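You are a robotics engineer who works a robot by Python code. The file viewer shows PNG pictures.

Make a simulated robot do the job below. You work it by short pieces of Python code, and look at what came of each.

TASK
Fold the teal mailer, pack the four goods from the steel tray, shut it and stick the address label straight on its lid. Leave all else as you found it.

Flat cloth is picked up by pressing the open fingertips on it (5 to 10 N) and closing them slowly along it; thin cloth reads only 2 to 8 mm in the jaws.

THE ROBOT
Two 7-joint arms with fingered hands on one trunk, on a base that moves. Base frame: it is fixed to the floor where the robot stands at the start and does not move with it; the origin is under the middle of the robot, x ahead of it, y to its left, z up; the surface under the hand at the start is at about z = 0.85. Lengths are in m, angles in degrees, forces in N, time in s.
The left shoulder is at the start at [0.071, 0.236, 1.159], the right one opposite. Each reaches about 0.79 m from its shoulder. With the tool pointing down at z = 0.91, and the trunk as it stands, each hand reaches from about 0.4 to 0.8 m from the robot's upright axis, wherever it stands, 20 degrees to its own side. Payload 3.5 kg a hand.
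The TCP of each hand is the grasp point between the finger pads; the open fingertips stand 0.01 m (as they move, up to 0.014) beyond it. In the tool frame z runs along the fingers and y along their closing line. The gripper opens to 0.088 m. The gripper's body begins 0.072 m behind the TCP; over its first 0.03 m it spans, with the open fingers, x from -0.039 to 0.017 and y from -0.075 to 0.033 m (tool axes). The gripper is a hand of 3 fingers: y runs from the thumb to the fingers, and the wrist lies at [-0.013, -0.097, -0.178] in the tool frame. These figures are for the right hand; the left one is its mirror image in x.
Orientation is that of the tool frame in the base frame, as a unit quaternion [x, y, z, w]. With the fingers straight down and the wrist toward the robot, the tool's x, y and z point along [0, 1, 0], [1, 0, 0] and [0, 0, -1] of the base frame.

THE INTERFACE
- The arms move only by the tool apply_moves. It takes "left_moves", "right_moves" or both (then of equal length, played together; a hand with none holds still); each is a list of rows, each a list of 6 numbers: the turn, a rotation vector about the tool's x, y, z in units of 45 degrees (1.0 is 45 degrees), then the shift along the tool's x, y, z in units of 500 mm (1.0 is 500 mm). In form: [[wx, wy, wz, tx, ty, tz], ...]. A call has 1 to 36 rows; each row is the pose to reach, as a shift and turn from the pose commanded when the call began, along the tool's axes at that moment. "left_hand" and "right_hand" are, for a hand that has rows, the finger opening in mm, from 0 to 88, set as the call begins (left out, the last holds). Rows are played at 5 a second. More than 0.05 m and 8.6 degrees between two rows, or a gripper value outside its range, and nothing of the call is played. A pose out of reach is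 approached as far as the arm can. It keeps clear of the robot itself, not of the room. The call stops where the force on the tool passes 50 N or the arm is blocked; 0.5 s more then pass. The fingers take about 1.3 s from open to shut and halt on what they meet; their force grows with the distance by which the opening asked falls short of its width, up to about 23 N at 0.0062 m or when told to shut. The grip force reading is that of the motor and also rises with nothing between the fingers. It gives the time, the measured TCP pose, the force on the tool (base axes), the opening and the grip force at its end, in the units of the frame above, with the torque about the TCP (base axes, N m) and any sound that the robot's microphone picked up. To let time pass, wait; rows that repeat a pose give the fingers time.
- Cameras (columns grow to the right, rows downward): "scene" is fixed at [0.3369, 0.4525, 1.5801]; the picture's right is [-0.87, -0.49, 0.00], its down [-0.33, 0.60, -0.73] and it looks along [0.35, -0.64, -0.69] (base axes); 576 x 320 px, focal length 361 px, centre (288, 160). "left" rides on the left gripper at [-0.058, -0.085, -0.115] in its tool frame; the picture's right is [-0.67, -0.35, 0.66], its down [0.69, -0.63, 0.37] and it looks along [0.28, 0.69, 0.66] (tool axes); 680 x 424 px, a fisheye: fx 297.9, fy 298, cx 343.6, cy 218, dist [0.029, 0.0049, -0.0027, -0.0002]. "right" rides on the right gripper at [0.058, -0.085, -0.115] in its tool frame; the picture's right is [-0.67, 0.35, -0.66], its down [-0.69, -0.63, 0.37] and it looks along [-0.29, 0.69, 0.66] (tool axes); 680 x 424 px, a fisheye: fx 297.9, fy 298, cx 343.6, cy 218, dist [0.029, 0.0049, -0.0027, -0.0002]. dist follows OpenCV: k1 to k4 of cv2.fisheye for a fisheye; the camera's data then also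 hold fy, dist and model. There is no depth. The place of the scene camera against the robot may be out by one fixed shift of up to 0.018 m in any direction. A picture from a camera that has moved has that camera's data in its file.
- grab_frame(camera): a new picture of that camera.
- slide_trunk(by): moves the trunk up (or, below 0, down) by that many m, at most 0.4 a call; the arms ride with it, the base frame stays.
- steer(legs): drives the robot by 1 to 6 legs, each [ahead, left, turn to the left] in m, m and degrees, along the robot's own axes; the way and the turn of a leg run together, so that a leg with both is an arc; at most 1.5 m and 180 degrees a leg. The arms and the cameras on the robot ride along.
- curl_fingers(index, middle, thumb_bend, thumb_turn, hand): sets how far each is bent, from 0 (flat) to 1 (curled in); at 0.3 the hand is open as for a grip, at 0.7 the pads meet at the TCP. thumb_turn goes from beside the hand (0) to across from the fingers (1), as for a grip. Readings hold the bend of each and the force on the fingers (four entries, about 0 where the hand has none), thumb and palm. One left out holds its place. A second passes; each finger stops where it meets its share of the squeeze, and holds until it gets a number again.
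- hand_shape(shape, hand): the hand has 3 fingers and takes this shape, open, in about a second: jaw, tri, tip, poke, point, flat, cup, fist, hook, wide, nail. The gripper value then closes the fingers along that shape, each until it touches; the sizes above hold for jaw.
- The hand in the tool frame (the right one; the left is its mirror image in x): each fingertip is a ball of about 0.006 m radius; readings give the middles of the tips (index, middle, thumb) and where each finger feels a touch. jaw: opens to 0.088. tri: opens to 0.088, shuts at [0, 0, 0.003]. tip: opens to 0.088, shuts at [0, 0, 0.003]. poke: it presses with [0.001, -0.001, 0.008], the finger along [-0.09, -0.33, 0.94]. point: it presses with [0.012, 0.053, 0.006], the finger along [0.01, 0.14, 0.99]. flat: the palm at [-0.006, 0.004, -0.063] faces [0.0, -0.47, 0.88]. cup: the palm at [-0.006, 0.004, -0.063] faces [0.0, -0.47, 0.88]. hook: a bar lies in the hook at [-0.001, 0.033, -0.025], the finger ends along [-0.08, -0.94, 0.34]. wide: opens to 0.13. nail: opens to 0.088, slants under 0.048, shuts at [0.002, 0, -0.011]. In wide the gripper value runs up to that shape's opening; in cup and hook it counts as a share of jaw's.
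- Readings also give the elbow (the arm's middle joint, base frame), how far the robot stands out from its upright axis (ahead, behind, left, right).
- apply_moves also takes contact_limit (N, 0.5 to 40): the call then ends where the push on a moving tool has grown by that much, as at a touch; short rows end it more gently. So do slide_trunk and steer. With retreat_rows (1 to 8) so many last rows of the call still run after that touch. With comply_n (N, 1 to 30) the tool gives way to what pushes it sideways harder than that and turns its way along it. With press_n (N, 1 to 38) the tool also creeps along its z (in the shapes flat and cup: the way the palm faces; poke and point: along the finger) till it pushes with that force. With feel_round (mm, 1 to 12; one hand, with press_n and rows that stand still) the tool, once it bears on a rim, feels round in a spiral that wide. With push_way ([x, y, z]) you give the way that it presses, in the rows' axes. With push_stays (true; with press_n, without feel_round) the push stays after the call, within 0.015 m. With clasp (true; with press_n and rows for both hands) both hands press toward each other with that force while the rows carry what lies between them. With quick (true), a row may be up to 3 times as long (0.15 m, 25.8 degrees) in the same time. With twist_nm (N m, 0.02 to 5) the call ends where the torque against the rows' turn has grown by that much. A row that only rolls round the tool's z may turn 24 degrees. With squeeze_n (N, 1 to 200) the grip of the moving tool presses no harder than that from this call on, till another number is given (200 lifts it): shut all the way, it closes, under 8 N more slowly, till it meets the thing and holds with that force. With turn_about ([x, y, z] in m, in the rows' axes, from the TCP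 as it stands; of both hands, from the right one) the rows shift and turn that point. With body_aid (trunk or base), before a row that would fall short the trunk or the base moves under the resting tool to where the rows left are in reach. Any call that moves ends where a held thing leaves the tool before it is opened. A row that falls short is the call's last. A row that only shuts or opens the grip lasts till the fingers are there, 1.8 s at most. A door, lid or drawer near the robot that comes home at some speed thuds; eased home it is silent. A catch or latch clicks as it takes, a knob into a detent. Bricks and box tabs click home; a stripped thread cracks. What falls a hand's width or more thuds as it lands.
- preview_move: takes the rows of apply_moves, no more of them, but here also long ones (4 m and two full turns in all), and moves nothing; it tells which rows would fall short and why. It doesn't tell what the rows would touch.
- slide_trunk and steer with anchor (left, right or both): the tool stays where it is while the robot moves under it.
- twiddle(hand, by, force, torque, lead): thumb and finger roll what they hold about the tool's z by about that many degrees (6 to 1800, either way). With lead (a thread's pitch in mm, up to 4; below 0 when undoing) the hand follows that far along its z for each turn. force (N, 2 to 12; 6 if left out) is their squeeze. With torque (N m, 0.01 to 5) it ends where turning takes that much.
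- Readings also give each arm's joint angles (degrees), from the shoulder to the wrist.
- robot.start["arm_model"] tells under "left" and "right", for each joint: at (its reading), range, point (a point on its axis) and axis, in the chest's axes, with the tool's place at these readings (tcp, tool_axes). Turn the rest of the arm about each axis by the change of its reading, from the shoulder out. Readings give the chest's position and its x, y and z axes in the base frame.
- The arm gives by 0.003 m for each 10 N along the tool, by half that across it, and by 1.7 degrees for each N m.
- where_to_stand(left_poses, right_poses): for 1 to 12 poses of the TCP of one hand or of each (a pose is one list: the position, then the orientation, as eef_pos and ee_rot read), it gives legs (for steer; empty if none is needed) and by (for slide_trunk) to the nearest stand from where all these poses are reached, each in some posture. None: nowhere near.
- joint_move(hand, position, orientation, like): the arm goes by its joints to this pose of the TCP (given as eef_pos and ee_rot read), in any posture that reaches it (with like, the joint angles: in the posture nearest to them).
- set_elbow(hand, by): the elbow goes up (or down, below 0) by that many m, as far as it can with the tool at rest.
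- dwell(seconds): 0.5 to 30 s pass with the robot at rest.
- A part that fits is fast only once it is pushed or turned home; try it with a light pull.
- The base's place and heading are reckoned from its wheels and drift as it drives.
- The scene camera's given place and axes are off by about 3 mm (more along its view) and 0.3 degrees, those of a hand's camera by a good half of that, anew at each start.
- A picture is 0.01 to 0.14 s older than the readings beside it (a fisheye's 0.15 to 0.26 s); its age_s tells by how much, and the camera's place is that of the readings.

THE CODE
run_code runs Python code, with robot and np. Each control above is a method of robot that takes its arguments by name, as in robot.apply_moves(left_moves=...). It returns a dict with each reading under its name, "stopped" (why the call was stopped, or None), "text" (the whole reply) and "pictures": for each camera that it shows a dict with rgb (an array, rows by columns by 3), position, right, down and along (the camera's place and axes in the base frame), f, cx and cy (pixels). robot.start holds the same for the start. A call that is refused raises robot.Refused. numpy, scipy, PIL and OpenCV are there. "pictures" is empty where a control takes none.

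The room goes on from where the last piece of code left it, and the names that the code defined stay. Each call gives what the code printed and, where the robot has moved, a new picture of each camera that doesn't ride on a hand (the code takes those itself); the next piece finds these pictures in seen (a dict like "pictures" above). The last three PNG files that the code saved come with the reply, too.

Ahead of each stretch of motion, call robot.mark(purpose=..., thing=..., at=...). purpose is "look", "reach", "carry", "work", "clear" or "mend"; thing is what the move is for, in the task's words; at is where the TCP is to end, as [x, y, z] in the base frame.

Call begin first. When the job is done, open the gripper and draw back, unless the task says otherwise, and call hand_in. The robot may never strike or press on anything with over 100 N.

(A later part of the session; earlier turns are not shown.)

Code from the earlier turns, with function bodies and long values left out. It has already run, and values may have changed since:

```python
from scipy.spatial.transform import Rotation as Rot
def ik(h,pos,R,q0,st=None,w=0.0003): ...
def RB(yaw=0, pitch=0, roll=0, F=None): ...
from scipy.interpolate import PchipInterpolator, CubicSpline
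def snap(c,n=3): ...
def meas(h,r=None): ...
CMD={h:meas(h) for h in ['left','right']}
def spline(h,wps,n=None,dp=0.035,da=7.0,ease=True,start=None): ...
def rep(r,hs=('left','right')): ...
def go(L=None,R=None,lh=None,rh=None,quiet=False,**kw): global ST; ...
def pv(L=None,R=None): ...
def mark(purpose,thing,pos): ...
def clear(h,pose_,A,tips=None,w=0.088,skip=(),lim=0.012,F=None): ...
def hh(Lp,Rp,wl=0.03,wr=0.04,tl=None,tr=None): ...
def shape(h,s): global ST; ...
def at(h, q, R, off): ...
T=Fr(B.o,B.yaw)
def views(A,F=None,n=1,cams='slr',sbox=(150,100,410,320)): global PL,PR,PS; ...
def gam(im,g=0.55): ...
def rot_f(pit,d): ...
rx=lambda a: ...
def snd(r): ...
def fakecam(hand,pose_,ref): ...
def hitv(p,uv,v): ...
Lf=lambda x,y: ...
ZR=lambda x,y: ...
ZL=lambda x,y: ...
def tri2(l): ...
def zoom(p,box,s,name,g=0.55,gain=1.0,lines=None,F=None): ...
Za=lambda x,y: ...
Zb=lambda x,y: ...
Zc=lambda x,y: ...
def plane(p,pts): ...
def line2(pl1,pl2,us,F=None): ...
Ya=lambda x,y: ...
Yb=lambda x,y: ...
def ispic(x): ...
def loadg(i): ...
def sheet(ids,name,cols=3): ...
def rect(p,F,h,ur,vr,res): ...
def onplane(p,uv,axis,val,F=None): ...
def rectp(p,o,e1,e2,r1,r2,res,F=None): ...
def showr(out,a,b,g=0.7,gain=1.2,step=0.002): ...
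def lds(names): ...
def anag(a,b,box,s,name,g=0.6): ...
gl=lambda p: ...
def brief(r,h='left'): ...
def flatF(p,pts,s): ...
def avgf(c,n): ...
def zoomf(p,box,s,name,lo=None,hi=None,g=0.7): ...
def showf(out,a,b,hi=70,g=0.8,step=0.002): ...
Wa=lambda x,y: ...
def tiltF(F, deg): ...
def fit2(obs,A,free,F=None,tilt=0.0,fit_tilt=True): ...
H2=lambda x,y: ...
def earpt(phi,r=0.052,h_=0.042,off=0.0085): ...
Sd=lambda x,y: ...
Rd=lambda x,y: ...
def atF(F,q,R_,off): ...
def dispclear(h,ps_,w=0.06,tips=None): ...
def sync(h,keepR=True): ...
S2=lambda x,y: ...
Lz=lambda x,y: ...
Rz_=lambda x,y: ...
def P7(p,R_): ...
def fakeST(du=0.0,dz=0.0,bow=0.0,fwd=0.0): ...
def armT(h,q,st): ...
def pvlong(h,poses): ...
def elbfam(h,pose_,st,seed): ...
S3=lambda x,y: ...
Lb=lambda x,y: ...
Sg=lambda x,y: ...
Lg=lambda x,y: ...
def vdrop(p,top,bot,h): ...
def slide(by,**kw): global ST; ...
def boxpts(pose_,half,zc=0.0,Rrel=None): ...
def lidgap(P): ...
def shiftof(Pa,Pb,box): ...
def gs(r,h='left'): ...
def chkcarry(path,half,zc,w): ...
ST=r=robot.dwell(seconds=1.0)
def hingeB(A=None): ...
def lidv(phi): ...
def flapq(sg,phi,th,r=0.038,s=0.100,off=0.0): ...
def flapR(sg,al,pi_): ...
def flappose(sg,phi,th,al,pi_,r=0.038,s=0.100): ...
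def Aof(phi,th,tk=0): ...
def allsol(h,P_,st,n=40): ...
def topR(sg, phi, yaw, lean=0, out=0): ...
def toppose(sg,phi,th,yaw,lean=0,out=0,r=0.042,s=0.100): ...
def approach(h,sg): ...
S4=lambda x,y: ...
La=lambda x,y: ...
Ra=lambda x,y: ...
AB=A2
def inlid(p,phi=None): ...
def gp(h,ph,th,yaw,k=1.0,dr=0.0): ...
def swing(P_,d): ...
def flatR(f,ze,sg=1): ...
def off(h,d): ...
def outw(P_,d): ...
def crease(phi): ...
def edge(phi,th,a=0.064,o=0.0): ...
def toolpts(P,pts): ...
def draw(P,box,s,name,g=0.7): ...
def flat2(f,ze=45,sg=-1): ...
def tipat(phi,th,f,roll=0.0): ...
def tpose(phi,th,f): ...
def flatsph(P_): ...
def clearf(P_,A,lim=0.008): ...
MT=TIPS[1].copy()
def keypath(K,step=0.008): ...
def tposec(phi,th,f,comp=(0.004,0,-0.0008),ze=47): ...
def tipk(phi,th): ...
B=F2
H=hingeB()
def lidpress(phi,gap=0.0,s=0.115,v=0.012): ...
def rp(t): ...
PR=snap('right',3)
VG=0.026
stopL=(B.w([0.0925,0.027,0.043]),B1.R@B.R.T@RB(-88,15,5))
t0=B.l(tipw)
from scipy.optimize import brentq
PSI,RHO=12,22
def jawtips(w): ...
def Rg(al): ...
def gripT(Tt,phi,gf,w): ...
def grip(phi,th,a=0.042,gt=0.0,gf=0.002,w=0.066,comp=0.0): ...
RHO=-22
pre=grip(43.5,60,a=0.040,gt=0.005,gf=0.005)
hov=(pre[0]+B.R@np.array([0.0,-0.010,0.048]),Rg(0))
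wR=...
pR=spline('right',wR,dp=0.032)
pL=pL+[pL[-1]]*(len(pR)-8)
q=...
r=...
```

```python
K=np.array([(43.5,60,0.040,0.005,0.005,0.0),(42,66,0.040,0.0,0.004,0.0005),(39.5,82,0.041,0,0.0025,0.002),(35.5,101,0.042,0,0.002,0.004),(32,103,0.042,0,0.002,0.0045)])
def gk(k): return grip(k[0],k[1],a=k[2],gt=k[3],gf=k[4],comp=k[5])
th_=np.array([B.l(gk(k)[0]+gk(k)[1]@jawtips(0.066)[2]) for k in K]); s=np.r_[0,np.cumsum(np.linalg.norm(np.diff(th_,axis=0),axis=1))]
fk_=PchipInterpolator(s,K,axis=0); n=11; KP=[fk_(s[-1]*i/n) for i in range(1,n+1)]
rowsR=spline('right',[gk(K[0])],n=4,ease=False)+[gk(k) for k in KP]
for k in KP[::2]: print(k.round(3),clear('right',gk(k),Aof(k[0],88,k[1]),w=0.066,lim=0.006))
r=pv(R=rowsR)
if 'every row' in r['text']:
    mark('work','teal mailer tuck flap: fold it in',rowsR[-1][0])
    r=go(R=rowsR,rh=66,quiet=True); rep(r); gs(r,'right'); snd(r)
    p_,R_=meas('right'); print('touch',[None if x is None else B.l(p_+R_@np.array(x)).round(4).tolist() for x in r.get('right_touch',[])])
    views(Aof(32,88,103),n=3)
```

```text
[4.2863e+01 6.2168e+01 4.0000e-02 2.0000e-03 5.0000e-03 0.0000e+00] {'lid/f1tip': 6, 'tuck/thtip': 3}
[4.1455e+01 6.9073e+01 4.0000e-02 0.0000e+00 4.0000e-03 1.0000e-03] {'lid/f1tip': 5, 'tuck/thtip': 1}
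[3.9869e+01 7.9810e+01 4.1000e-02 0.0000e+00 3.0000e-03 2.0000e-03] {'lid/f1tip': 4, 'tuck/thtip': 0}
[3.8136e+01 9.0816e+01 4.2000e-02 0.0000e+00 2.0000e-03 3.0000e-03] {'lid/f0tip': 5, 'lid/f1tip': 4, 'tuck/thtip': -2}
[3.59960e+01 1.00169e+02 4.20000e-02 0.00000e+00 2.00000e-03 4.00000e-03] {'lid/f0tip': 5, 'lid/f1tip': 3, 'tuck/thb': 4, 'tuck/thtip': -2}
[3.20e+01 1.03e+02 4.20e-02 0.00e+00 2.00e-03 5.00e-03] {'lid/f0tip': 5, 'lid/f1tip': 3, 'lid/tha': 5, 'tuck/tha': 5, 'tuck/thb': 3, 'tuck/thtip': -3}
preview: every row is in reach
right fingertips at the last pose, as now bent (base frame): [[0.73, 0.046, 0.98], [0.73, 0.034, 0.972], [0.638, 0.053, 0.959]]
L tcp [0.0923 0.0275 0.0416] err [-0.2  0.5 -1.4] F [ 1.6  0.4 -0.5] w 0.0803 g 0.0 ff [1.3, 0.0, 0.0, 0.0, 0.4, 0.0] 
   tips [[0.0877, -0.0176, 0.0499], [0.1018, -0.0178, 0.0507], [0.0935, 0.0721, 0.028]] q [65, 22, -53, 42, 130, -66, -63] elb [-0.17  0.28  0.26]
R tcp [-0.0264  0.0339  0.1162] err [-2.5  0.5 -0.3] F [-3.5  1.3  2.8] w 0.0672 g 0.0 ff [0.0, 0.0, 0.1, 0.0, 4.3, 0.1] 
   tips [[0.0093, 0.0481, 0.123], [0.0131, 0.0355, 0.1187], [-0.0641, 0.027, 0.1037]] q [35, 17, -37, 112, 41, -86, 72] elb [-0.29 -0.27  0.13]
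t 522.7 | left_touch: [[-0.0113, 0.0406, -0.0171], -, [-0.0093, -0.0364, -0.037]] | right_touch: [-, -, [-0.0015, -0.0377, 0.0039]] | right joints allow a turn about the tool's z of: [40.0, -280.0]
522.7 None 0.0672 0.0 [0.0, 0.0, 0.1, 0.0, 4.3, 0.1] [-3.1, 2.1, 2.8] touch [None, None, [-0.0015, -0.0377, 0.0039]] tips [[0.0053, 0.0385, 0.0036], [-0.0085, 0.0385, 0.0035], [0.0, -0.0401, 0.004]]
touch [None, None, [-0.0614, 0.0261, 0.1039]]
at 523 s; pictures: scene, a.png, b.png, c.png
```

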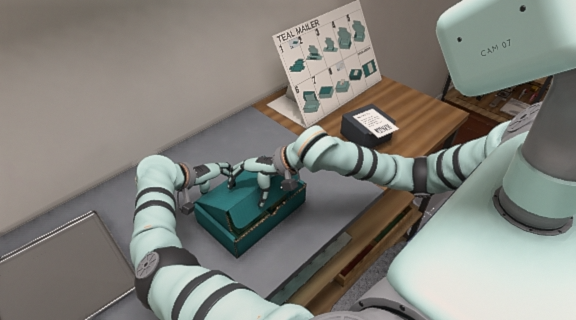

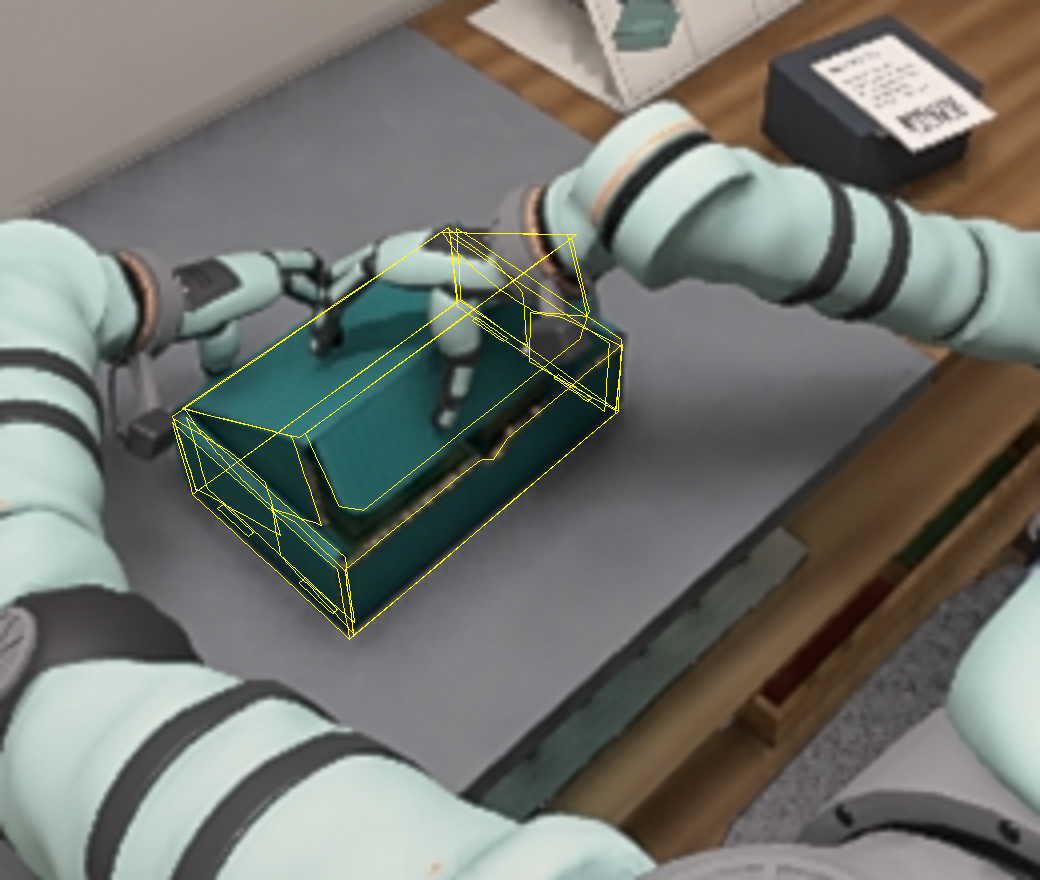

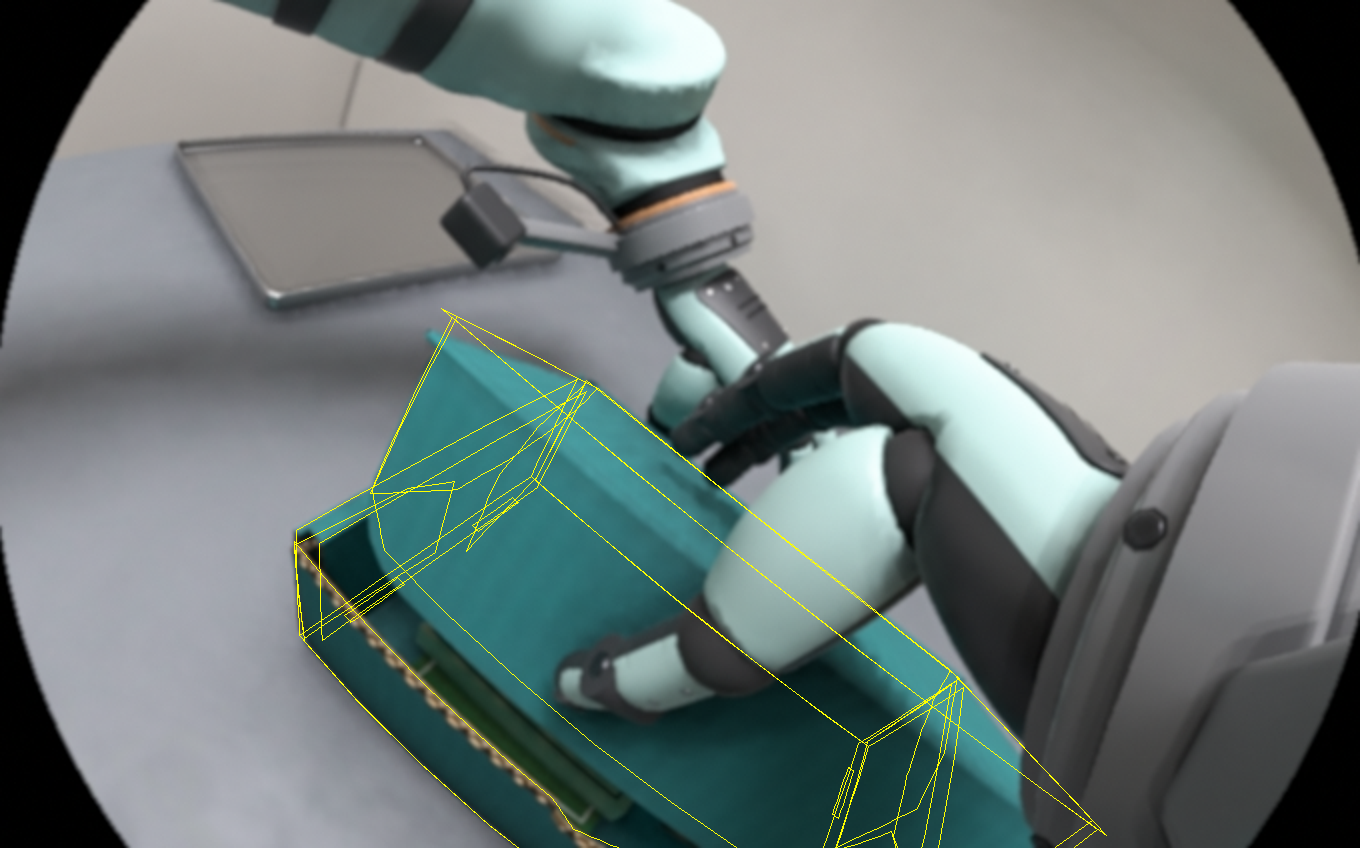

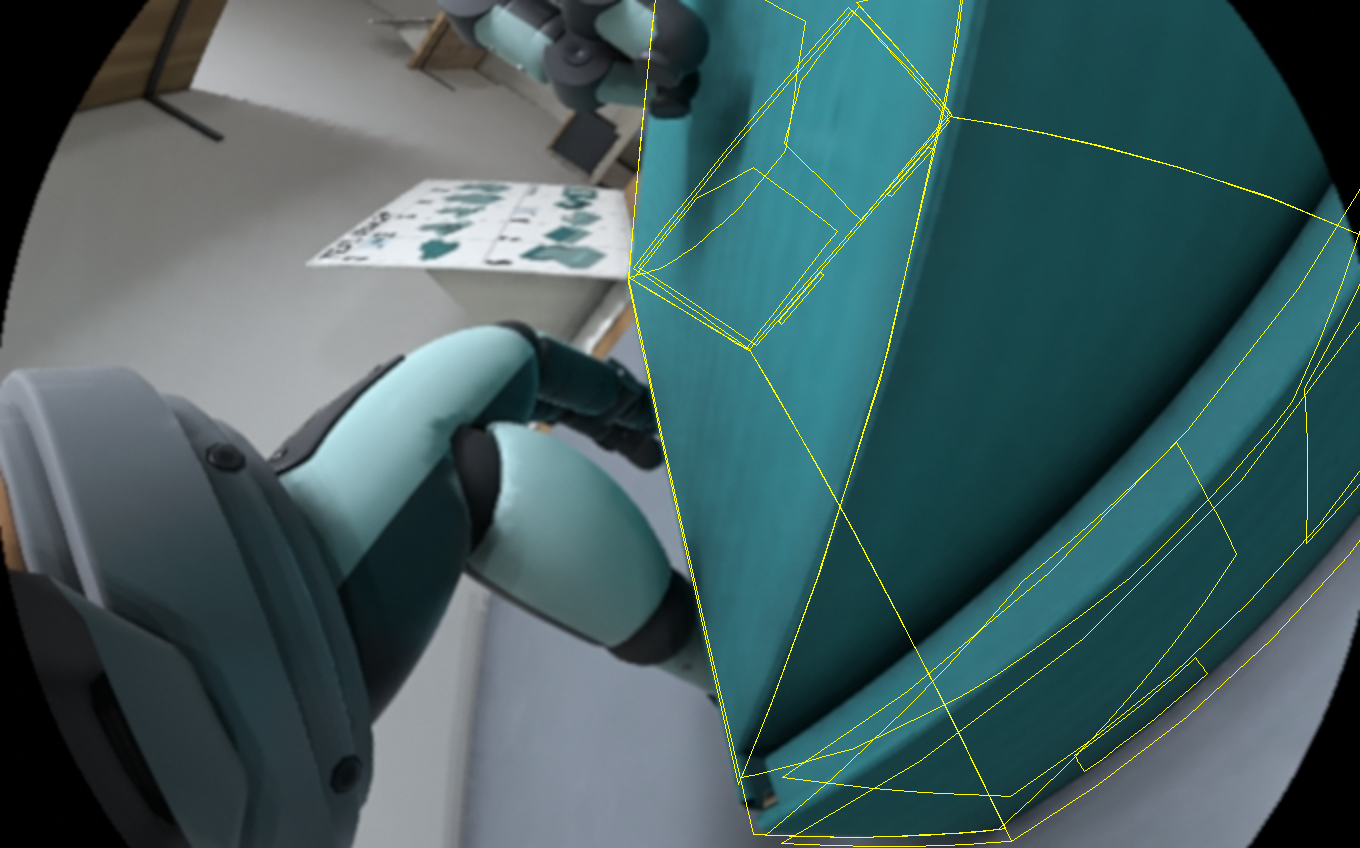

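```python
rowsR=[swing(CMD['right'],d) for d in np.array([0.15,0.37,0.6,0.82,1.0])*9.6]
print(B.l(rowsR[-1][0]+np.array(ST['right_fingertips'])@rowsR[-1][1].T).round(4),clear('right',rowsR[-1],Aof(20.5,88,102),w=0.066,lim=0.006))
r=pv(R=rowsR)
if 'every row' in r['text']:
    mark('work','teal mailer lid: lower it with the tuck inside the front wall',rowsR[-1][0])
    r=go(R=rowsR,quiet=True,contact_limit=8); rep(r); gs(r,'right'); snd(r)
    p_,R_=meas('right'); print('touch',[None if x is None else B.l(p_+R_@np.array(x)).round(4).tolist() for x in r.get('right_touch',[])])
    views(Aof(20.5,88,102),n=3,cams='sr')
```

```text
[[ 0.0037  0.0475  0.1115]
 [ 0.0081  0.035   0.1078]
 [-0.0654  0.0265  0.0801]] {'lid/f1tip': 6, 'tuck/thb': 2, 'tuck/thtip': -3}
preview: every row is in reach
right fingertips at the last pose, as now bent (base frame): [[0.71, 0.05, 0.963], [0.711, 0.036, 0.96], [0.637, 0.046, 0.933]]
L tcp [0.0925 0.0275 0.0415] err [-0.   0.5 -1.5] F [3.1 0.6 1. ] w 0.0778 g 0.1 ff [1.6, 0.0, 0.0, 0.0, 0.8, 0.1] 
   tips [[0.0881, -0.0177, 0.0498], [0.1022, -0.0178, 0.0505], [0.0919, 0.0709, 0.0272]] q [65, 22, -53, 42, 130, -66, -63] elb [-0.17  0.28  0.26]
R tcp [-0.0332  0.0334  0.0996] err [-2.8 -0.   0.8] F [-3.4 -0.3  3.1] w 0.0668 g 0.0 ff [0.1, 0.1, 0.0, 0.0, 3.8, 0.0] 
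   tips [[0.001, 0.0475, 0.1122], [0.0054, 0.0349, 0.1085], [-0.0681, 0.0258, 0.0829]] q [29, 18, -41, 114, 24, -73, 69] elb [-0.32 -0.28  0.11]
t 524.2 | left_touch: [[-0.0115, 0.0395, -0.0173], -, [-0.0092, -0.0396, -0.0386]] | right_touch: [-, -, [-0.0018, -0.0352, 0.0035]] | right joints allow a turn about the tool's z of: [30.0, -60.0]
524.2 None 0.0668 0.0 [0.1, 0.1, 0.0, 0.0, 3.8, 0.0] [-3.4, 0.5, 3.1] touch [None, None, [-0.0018, -0.0352, 0.0035]] tips [[0.0053, 0.0385, 0.0036], [-0.0085, 0.0385, 0.0035], [-0.0002, -0.0394, 0.0022]]
touch [None, None, [-0.0635, 0.0257, 0.0829]]
at 524 s; pictures: scene, a.png, b.png
```

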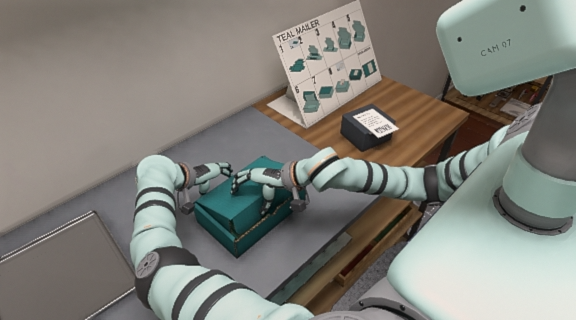

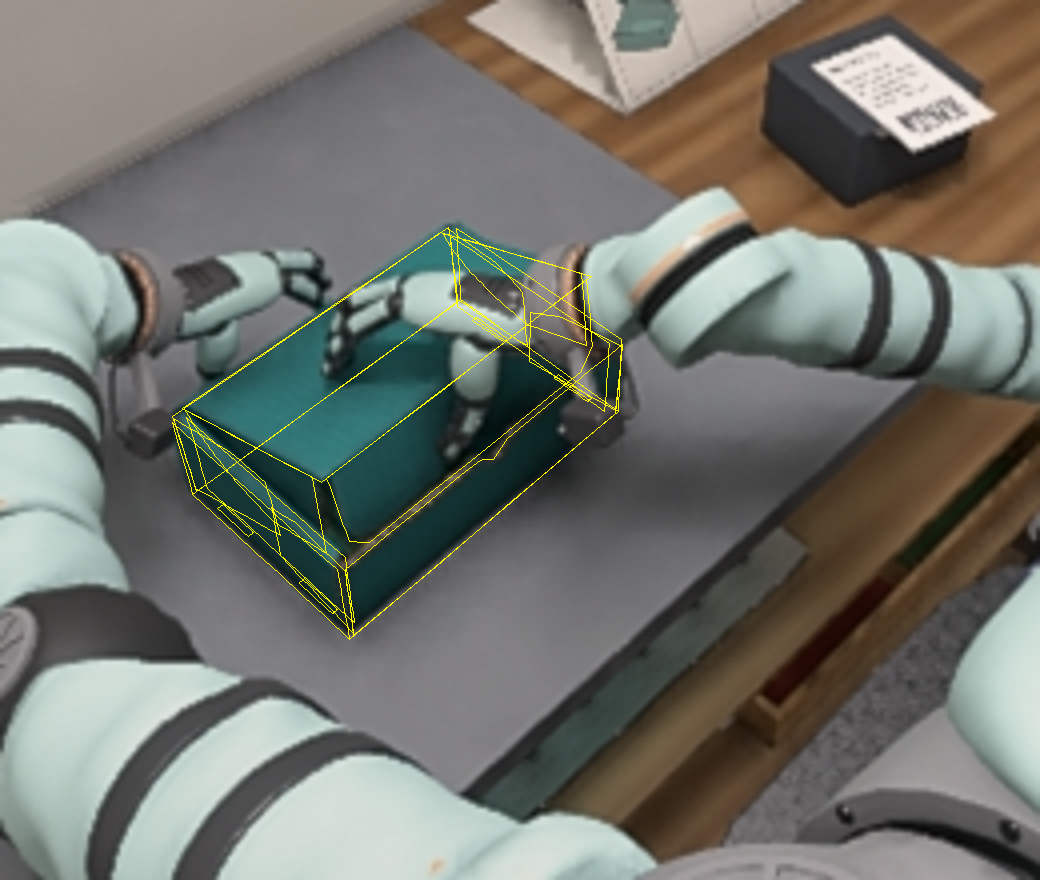

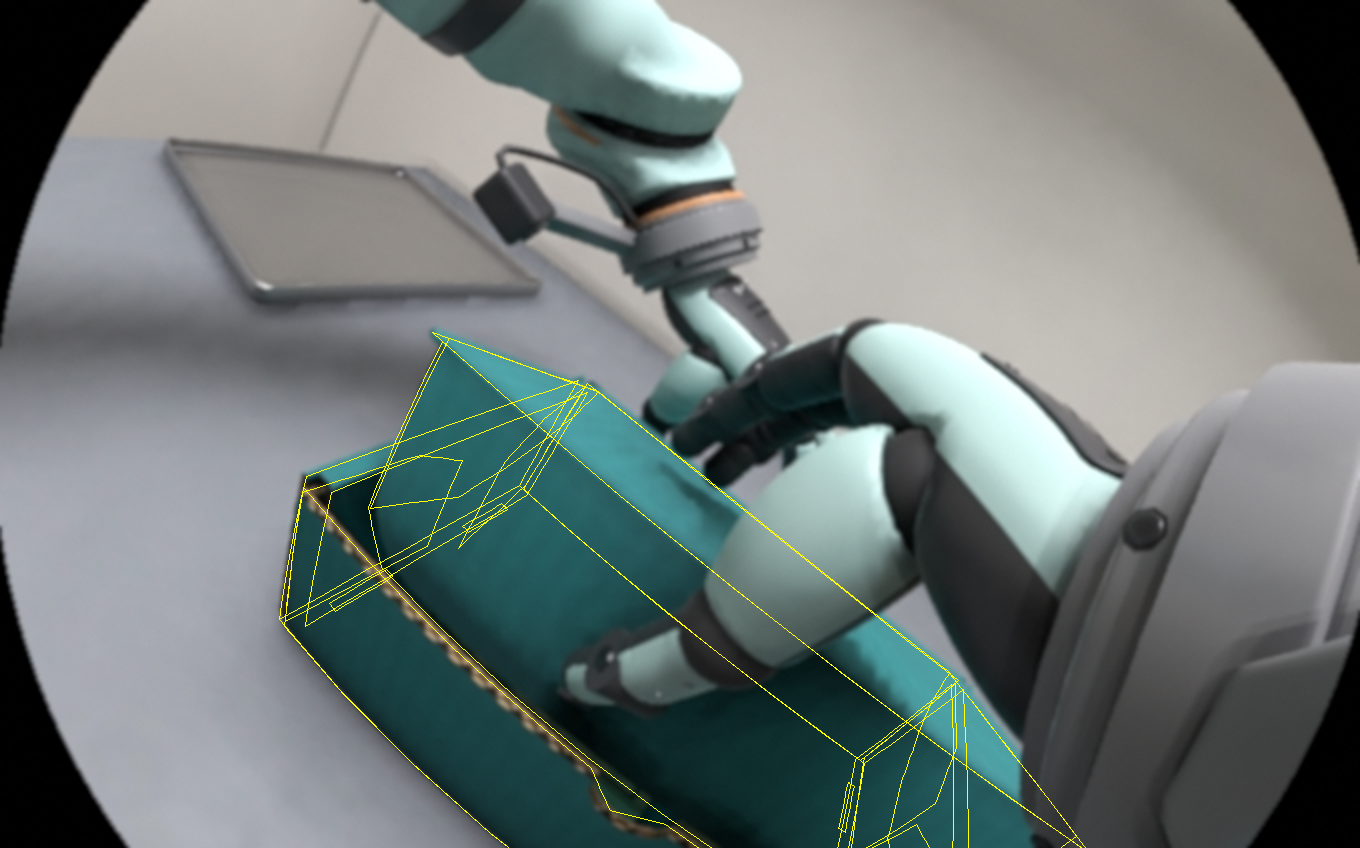

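```python
tcmd=B.l(CMD['right'][0]+CMD['right'][1]@jawtips(0.066)[2]); print(tcmd.round(4))
K=np.array([(22.5,tcmd[0],tcmd[2]),(20,-0.0685,0.0815),(16,-0.075,0.082),(8,-0.079,0.0825),(0,-0.081,0.0825),(-5,-0.081,0.081)])
fk_=PchipInterpolator(-K[:,0],K[:,1:],axis=0)
phs=[20.5,18.5,16,13,10,7,4,1.5,-0.5,-2,-3.5,-5]
rowsR=[]
for ph in phs:
    tu,thh=fk_(-ph); x=gripT(np.array([tu,VG,thh]),ph,-0.0005,0.066); rowsR.append(x[:2]); print(ph,round(x[2],1),B.l(x[0]+jawtips(0.066)@x[1].T).round(4).tolist(),hh(CMD['left'],x[:2],0.08,0.066))
r=pv(R=rowsR)
if 'every row' in r['text']:
    mark('work','teal mailer lid: press it shut',rowsR[-1][0])
    r=go(R=rowsR,quiet=True,contact_limit=10); rep(r); gs(r,'right'); snd(r)
    p_,R_=meas('right'); print('touch',[None if x is None else B.l(p_+R_@np.array(x)).round(4).tolist() for x in r.get('right_touch',[])])
    views(Aof(0,88,90),n=3)
```

```text
[-0.065   0.026   0.0823]
20.5 19.4 [[0.0029, 0.0471, 0.1075], [0.0072, 0.0344, 0.1034], [-0.0678, 0.026, 0.0815]] (53, 'f0a', 'f1b')
18.5 17.9 [[0.0002, 0.0471, 0.1056], [0.0044, 0.0344, 0.1015], [-0.0711, 0.026, 0.0816]] (55, 'f0a', 'f1b')
16 15.5 [[-0.0027, 0.0471, 0.1031], [0.0013, 0.0344, 0.0987], [-0.075, 0.026, 0.082]] (57, 'f0a', 'f1b')
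13 12.2 [[-0.0036, 0.0471, 0.0991], [0.0001, 0.0344, 0.0946], [-0.077, 0.026, 0.0823]] (57, 'f0a', 'f1b')
10 9.0 [[-0.0041, 0.0471, 0.0951], [-0.0006, 0.0344, 0.0904], [-0.0783, 0.026, 0.0825]] (57, 'f0a', 'f1b')
7 5.9 [[-0.0046, 0.0471, 0.0911], [-0.0014, 0.0344, 0.0862], [-0.0793, 0.026, 0.0825]] (57, 'f0a', 'f1b')
4 2.8 [[-0.0052, 0.0471, 0.0871], [-0.0023, 0.0344, 0.082], [-0.0803, 0.026, 0.0825]] (56, 'f0a', 'f1a')
1.5 0.2 [[-0.0056, 0.0471, 0.0837], [-0.0029, 0.0344, 0.0785], [-0.0809, 0.026, 0.0825]] (54, 'f0a', 'f1a')
-0.5 -1.9 [[-0.0058, 0.0471, 0.081], [-0.0032, 0.0344, 0.0757], [-0.081, 0.026, 0.0825]] (53, 'f0a', 'f1a')
-2 -3.2 [[-0.0058, 0.0471, 0.0789], [-0.0034, 0.0344, 0.0735], [-0.081, 0.026, 0.0822]] (52, 'f0a', 'f1a')
-3.5 -4.4 [[-0.0059, 0.0471, 0.0768], [-0.0036, 0.0344, 0.0714], [-0.081, 0.026, 0.0816]] (52, 'f0a', 'f1a')
-5 -5.5 [[-0.006, 0.0471, 0.0747], [-0.0038, 0.0344, 0.0692], [-0.081, 0.026, 0.081]] (51, 'f0a', 'f1a')
preview: every row is in reach
right fingertips at the last pose, as now bent (base frame): [[0.7, 0.052, 0.925], [0.699, 0.039, 0.921], [0.622, 0.05, 0.932]]
L tcp [0.0923 0.0273 0.0415] err [-0.2  0.3 -1.5] F [-1.2 -0.5  0.2] w 0.0804 g 0.2 ff [0.0, 0.0, 0.1, 0.0, 0.0, 0.1] 
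   tips [[0.0877, -0.0178, 0.0498], [0.1018, -0.018, 0.0506], [0.0925, 0.0708, 0.0276]] q [65, 22, -53, 42, 130, -66, -63] elb [-0.17  0.29  0.25]
R tcp [-0.0415  0.0329  0.0832] err [0. 0. 0.] F [-0.1 -0.4  4. ] w 0.0652 g 0.1 ff [0.1, 4.2, 0.0, 0.1, 0.0, 0.0] 
   tips [[-0.0053, 0.0469, 0.0795], [-0.0043, 0.0341, 0.0742], [-0.0801, 0.0257, 0.0835]] q [36, 14, -34, 105, 56, -96, 76] elb [-0.29 -0.26  0.13]
t 527.2 | right_touch: [-, [-0.0124, 0.0362, 0.0106], -] | right joints allow a turn about the tool's z of: [50.0, -280.0] | stopped in row 12 (right hand): the force on the tool changed by as much as was asked; the commanded pose now lies on the row's line, as far along as the tool got
527.2 stopped in row 12 (right hand): the force on the tool changed by as much as was asked; the commanded pose now lies on the row's line, as far along as the tool got 0.0652 0.1 [0.1, 4.2, 0.0, 0.1, 0.0, 0.0] [-0.2, -0.4, 4.0] touch [None, [-0.0124, 0.0362, 0.0106], None] tips [[0.0053, 0.0385, 0.0036], [-0.0086, 0.0372, 0.0036], [-0.0001, -0.0392, 0.0023]]
EXTRA ["stopped in row 12 (right hand): the force on the tool changed by as much as was asked; the commanded pose now lies on the row's line, as far along as the tool got"]
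touch [None, [-0.0056, 0.033, 0.0663], None]
at 527 s; pictures: scene, a.png, b.png, c.png
```

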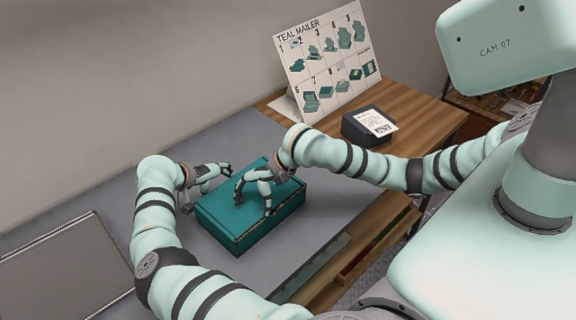

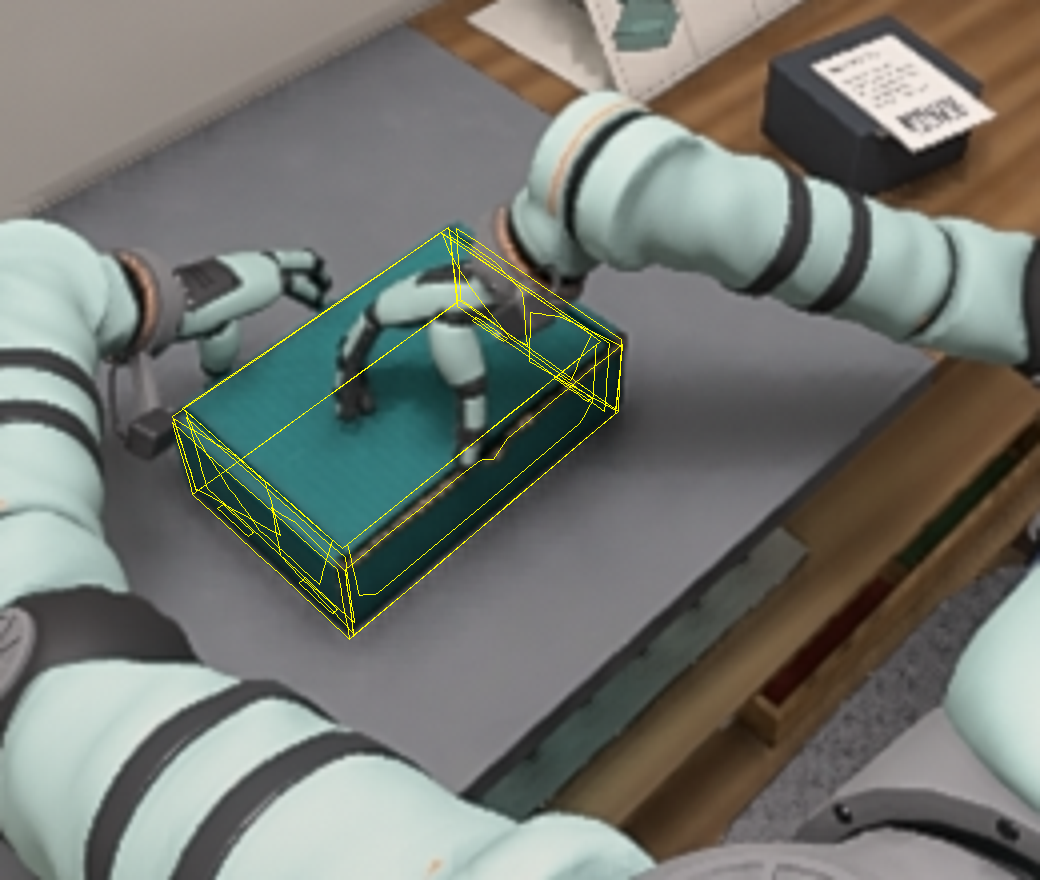

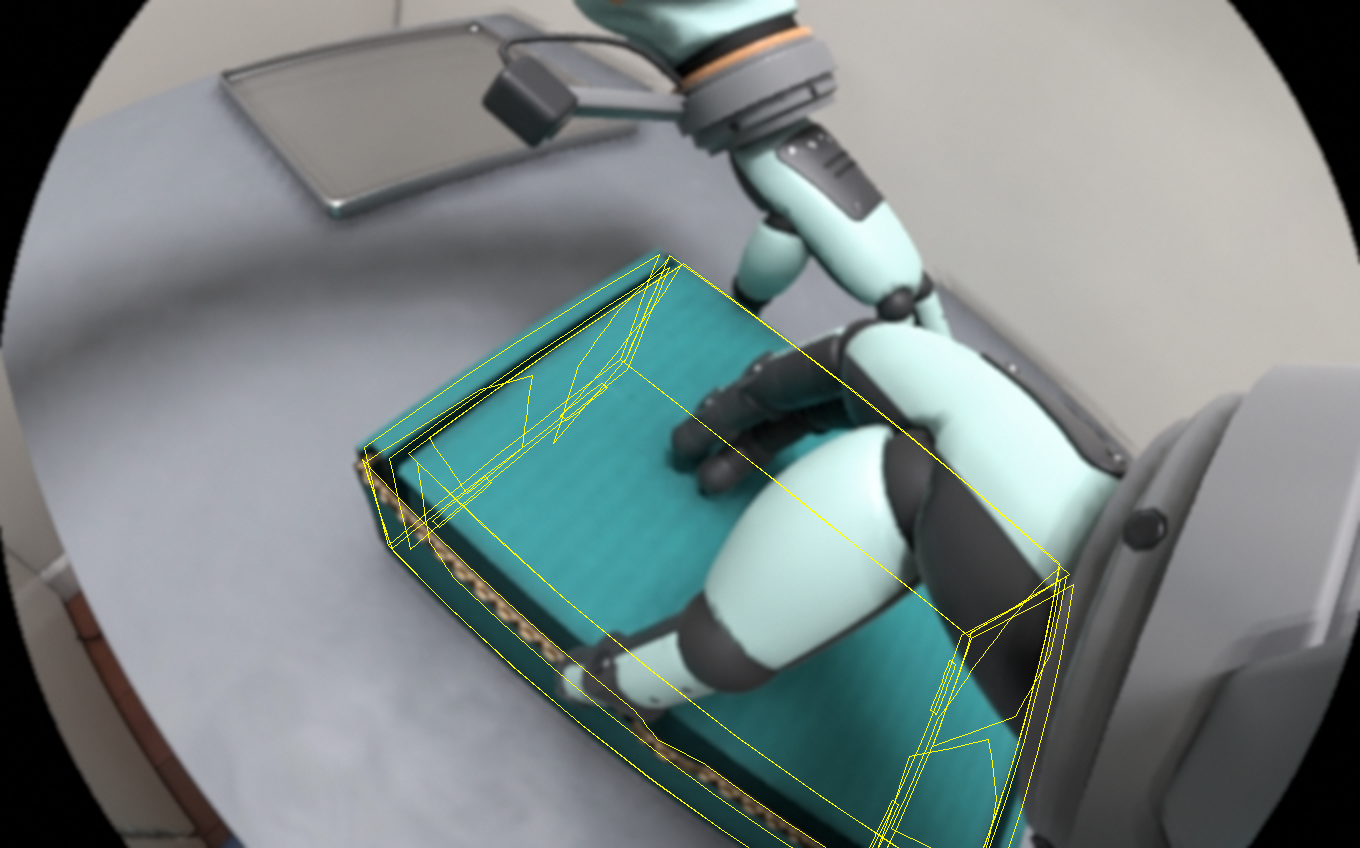

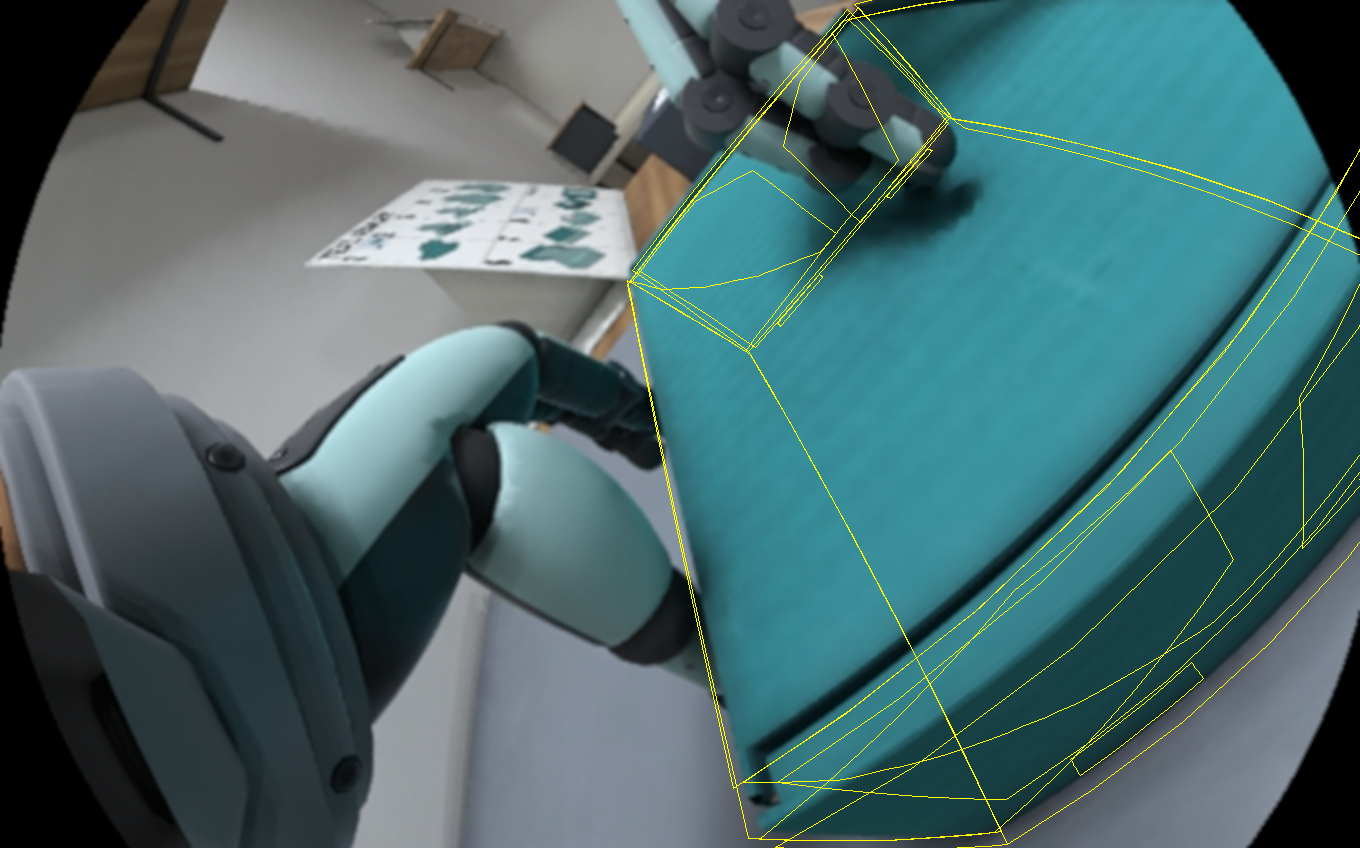

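```python
sync('right')
p0,R0c=CMD['right']
wR=[(p0+np.array([0,0,0.014]),R0c),(B.w([-0.055,-0.03,0.135]),RB(8,12,14))]
pR=spline('right',wR,dp=0.02); print(len(pR),[B.l(x[0]).round(3).tolist() for x in pR])
r=pv(R=pR)
if 'every row' in r['text']:
    mark('clear','teal mailer lid',pR[-1][0])
    r=go(R=pR); snd(r)
    views(Aof(0,88,90),n=3)
```

```text
right true cmd - my cmd [-2.1 -0.3 -0.4] meas rot err [0. 0. 0.]
7 [[-0.044, 0.033, 0.093], [-0.044, 0.032, 0.103], [-0.045, 0.026, 0.113], [-0.047, 0.015, 0.122], [-0.049, 0.001, 0.129], [-0.052, -0.015, 0.133], [-0.055, -0.03, 0.135]]
preview: every row is in reach
right fingertips at the last pose, as now bent (base frame): [[0.675, -0.009, 0.993], [0.672, -0.023, 0.989], [0.598, -0.007, 0.978]]
R tcp [-0.0542 -0.0302  0.1348] err [ 0.8 -0.2 -0.2] F [ 0.   0.  -0.3] w 0.0663 g 0.0 ff [0.0, 0.0, 0.0, 0.1, 0.0, 0.1] 
   tips [[-0.0173, -0.0187, 0.14], [-0.0142, -0.032, 0.1374], [-0.0919, -0.0353, 0.125]] q [31, 22, -33, 125, 46, -102, 80] elb [-0.31 -0.31  0.13]
t 529.1 | right joints allow a turn about the tool's z of: [50.0, -300.0]
at 529 s; pictures: scene, a.png, b.png, c.png
```

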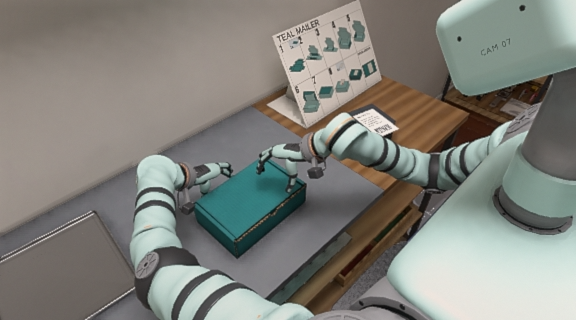

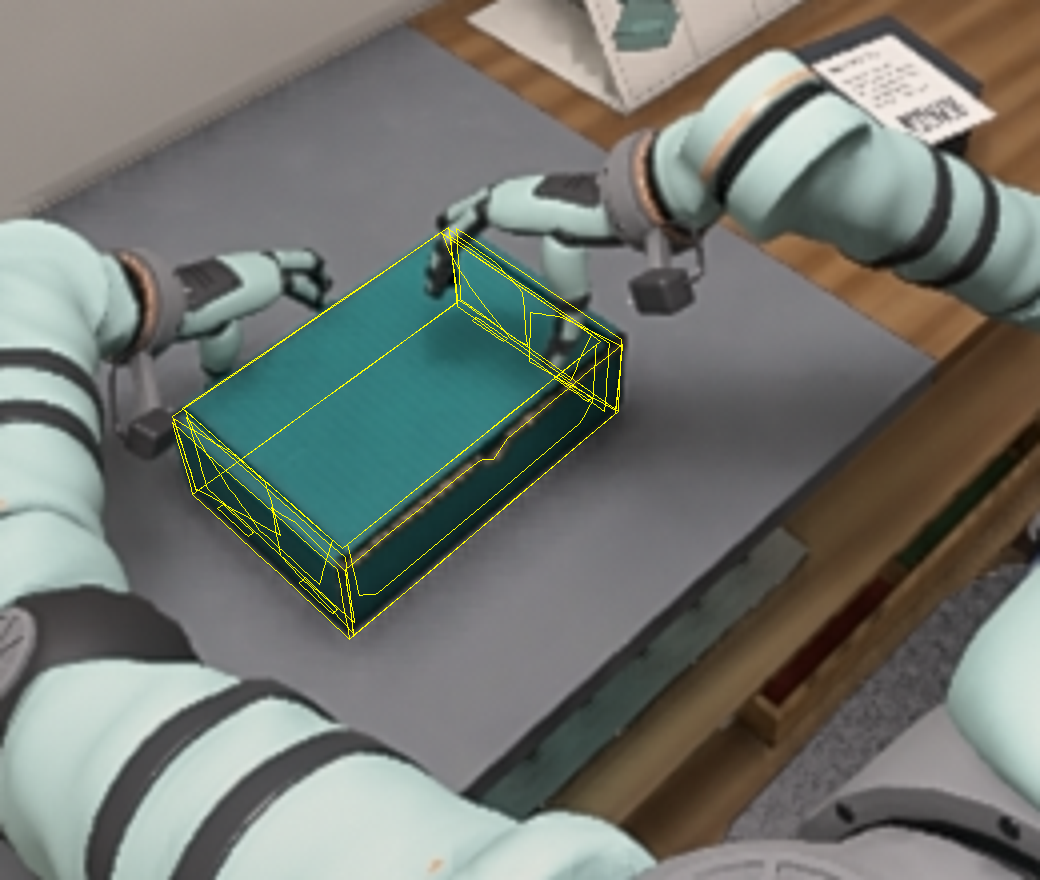

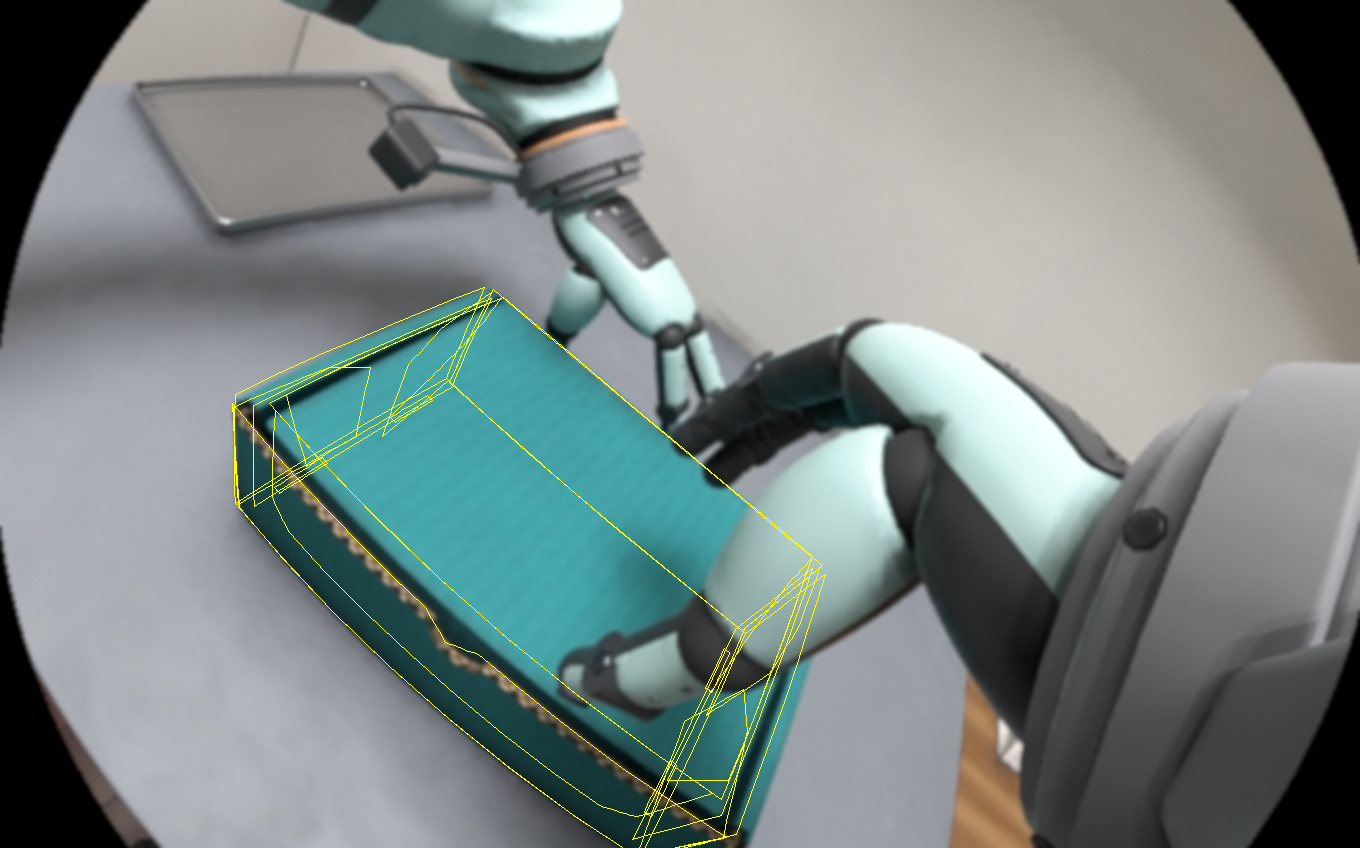

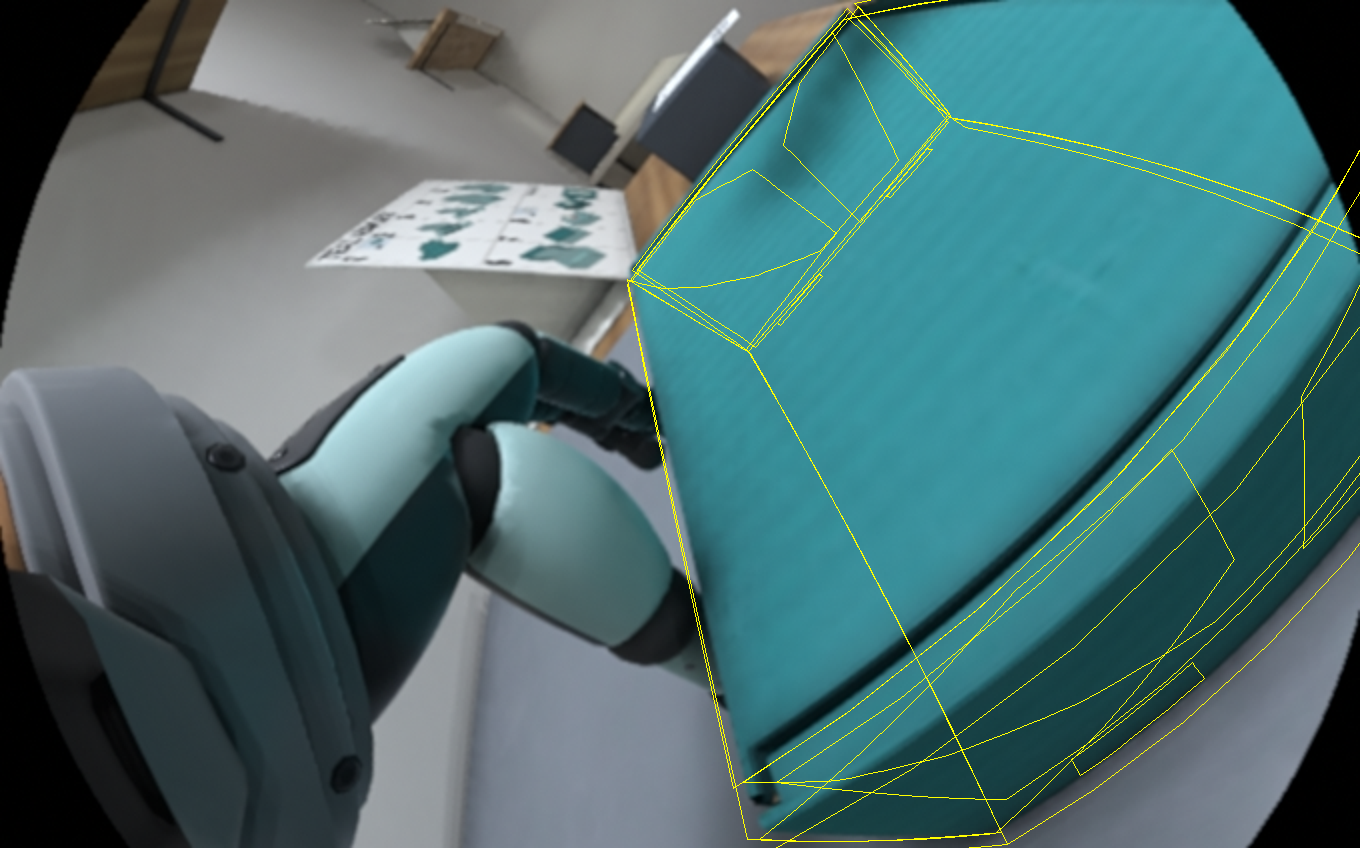

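```python
PRlid=PR; PSlid=snap('scene',8); PL=snap('left',8); PLlab=PL
LC=np.array([[-0.094,-0.381,0.08],[-0.110,-0.462,0.08],[0.0045,-0.489,0.071],[0.0225,-0.412,0.071]])
lines=[(LC[i],LC[(i+1)%4],(255,0,0)) for i in range(4)]
zoom(PL,(300,0,410,100),10,'a.png',g=0.7,lines=lines,F=T)
zoom(PSlid,(330,95,410,155),14,'b.png',g=0.8,lines=lines,F=T)
zoom(PSlid,(275,15,395,130),10,'c.png',g=0.9)
```

```text
at 529 s; pictures: a.png, b.png, c.png
```

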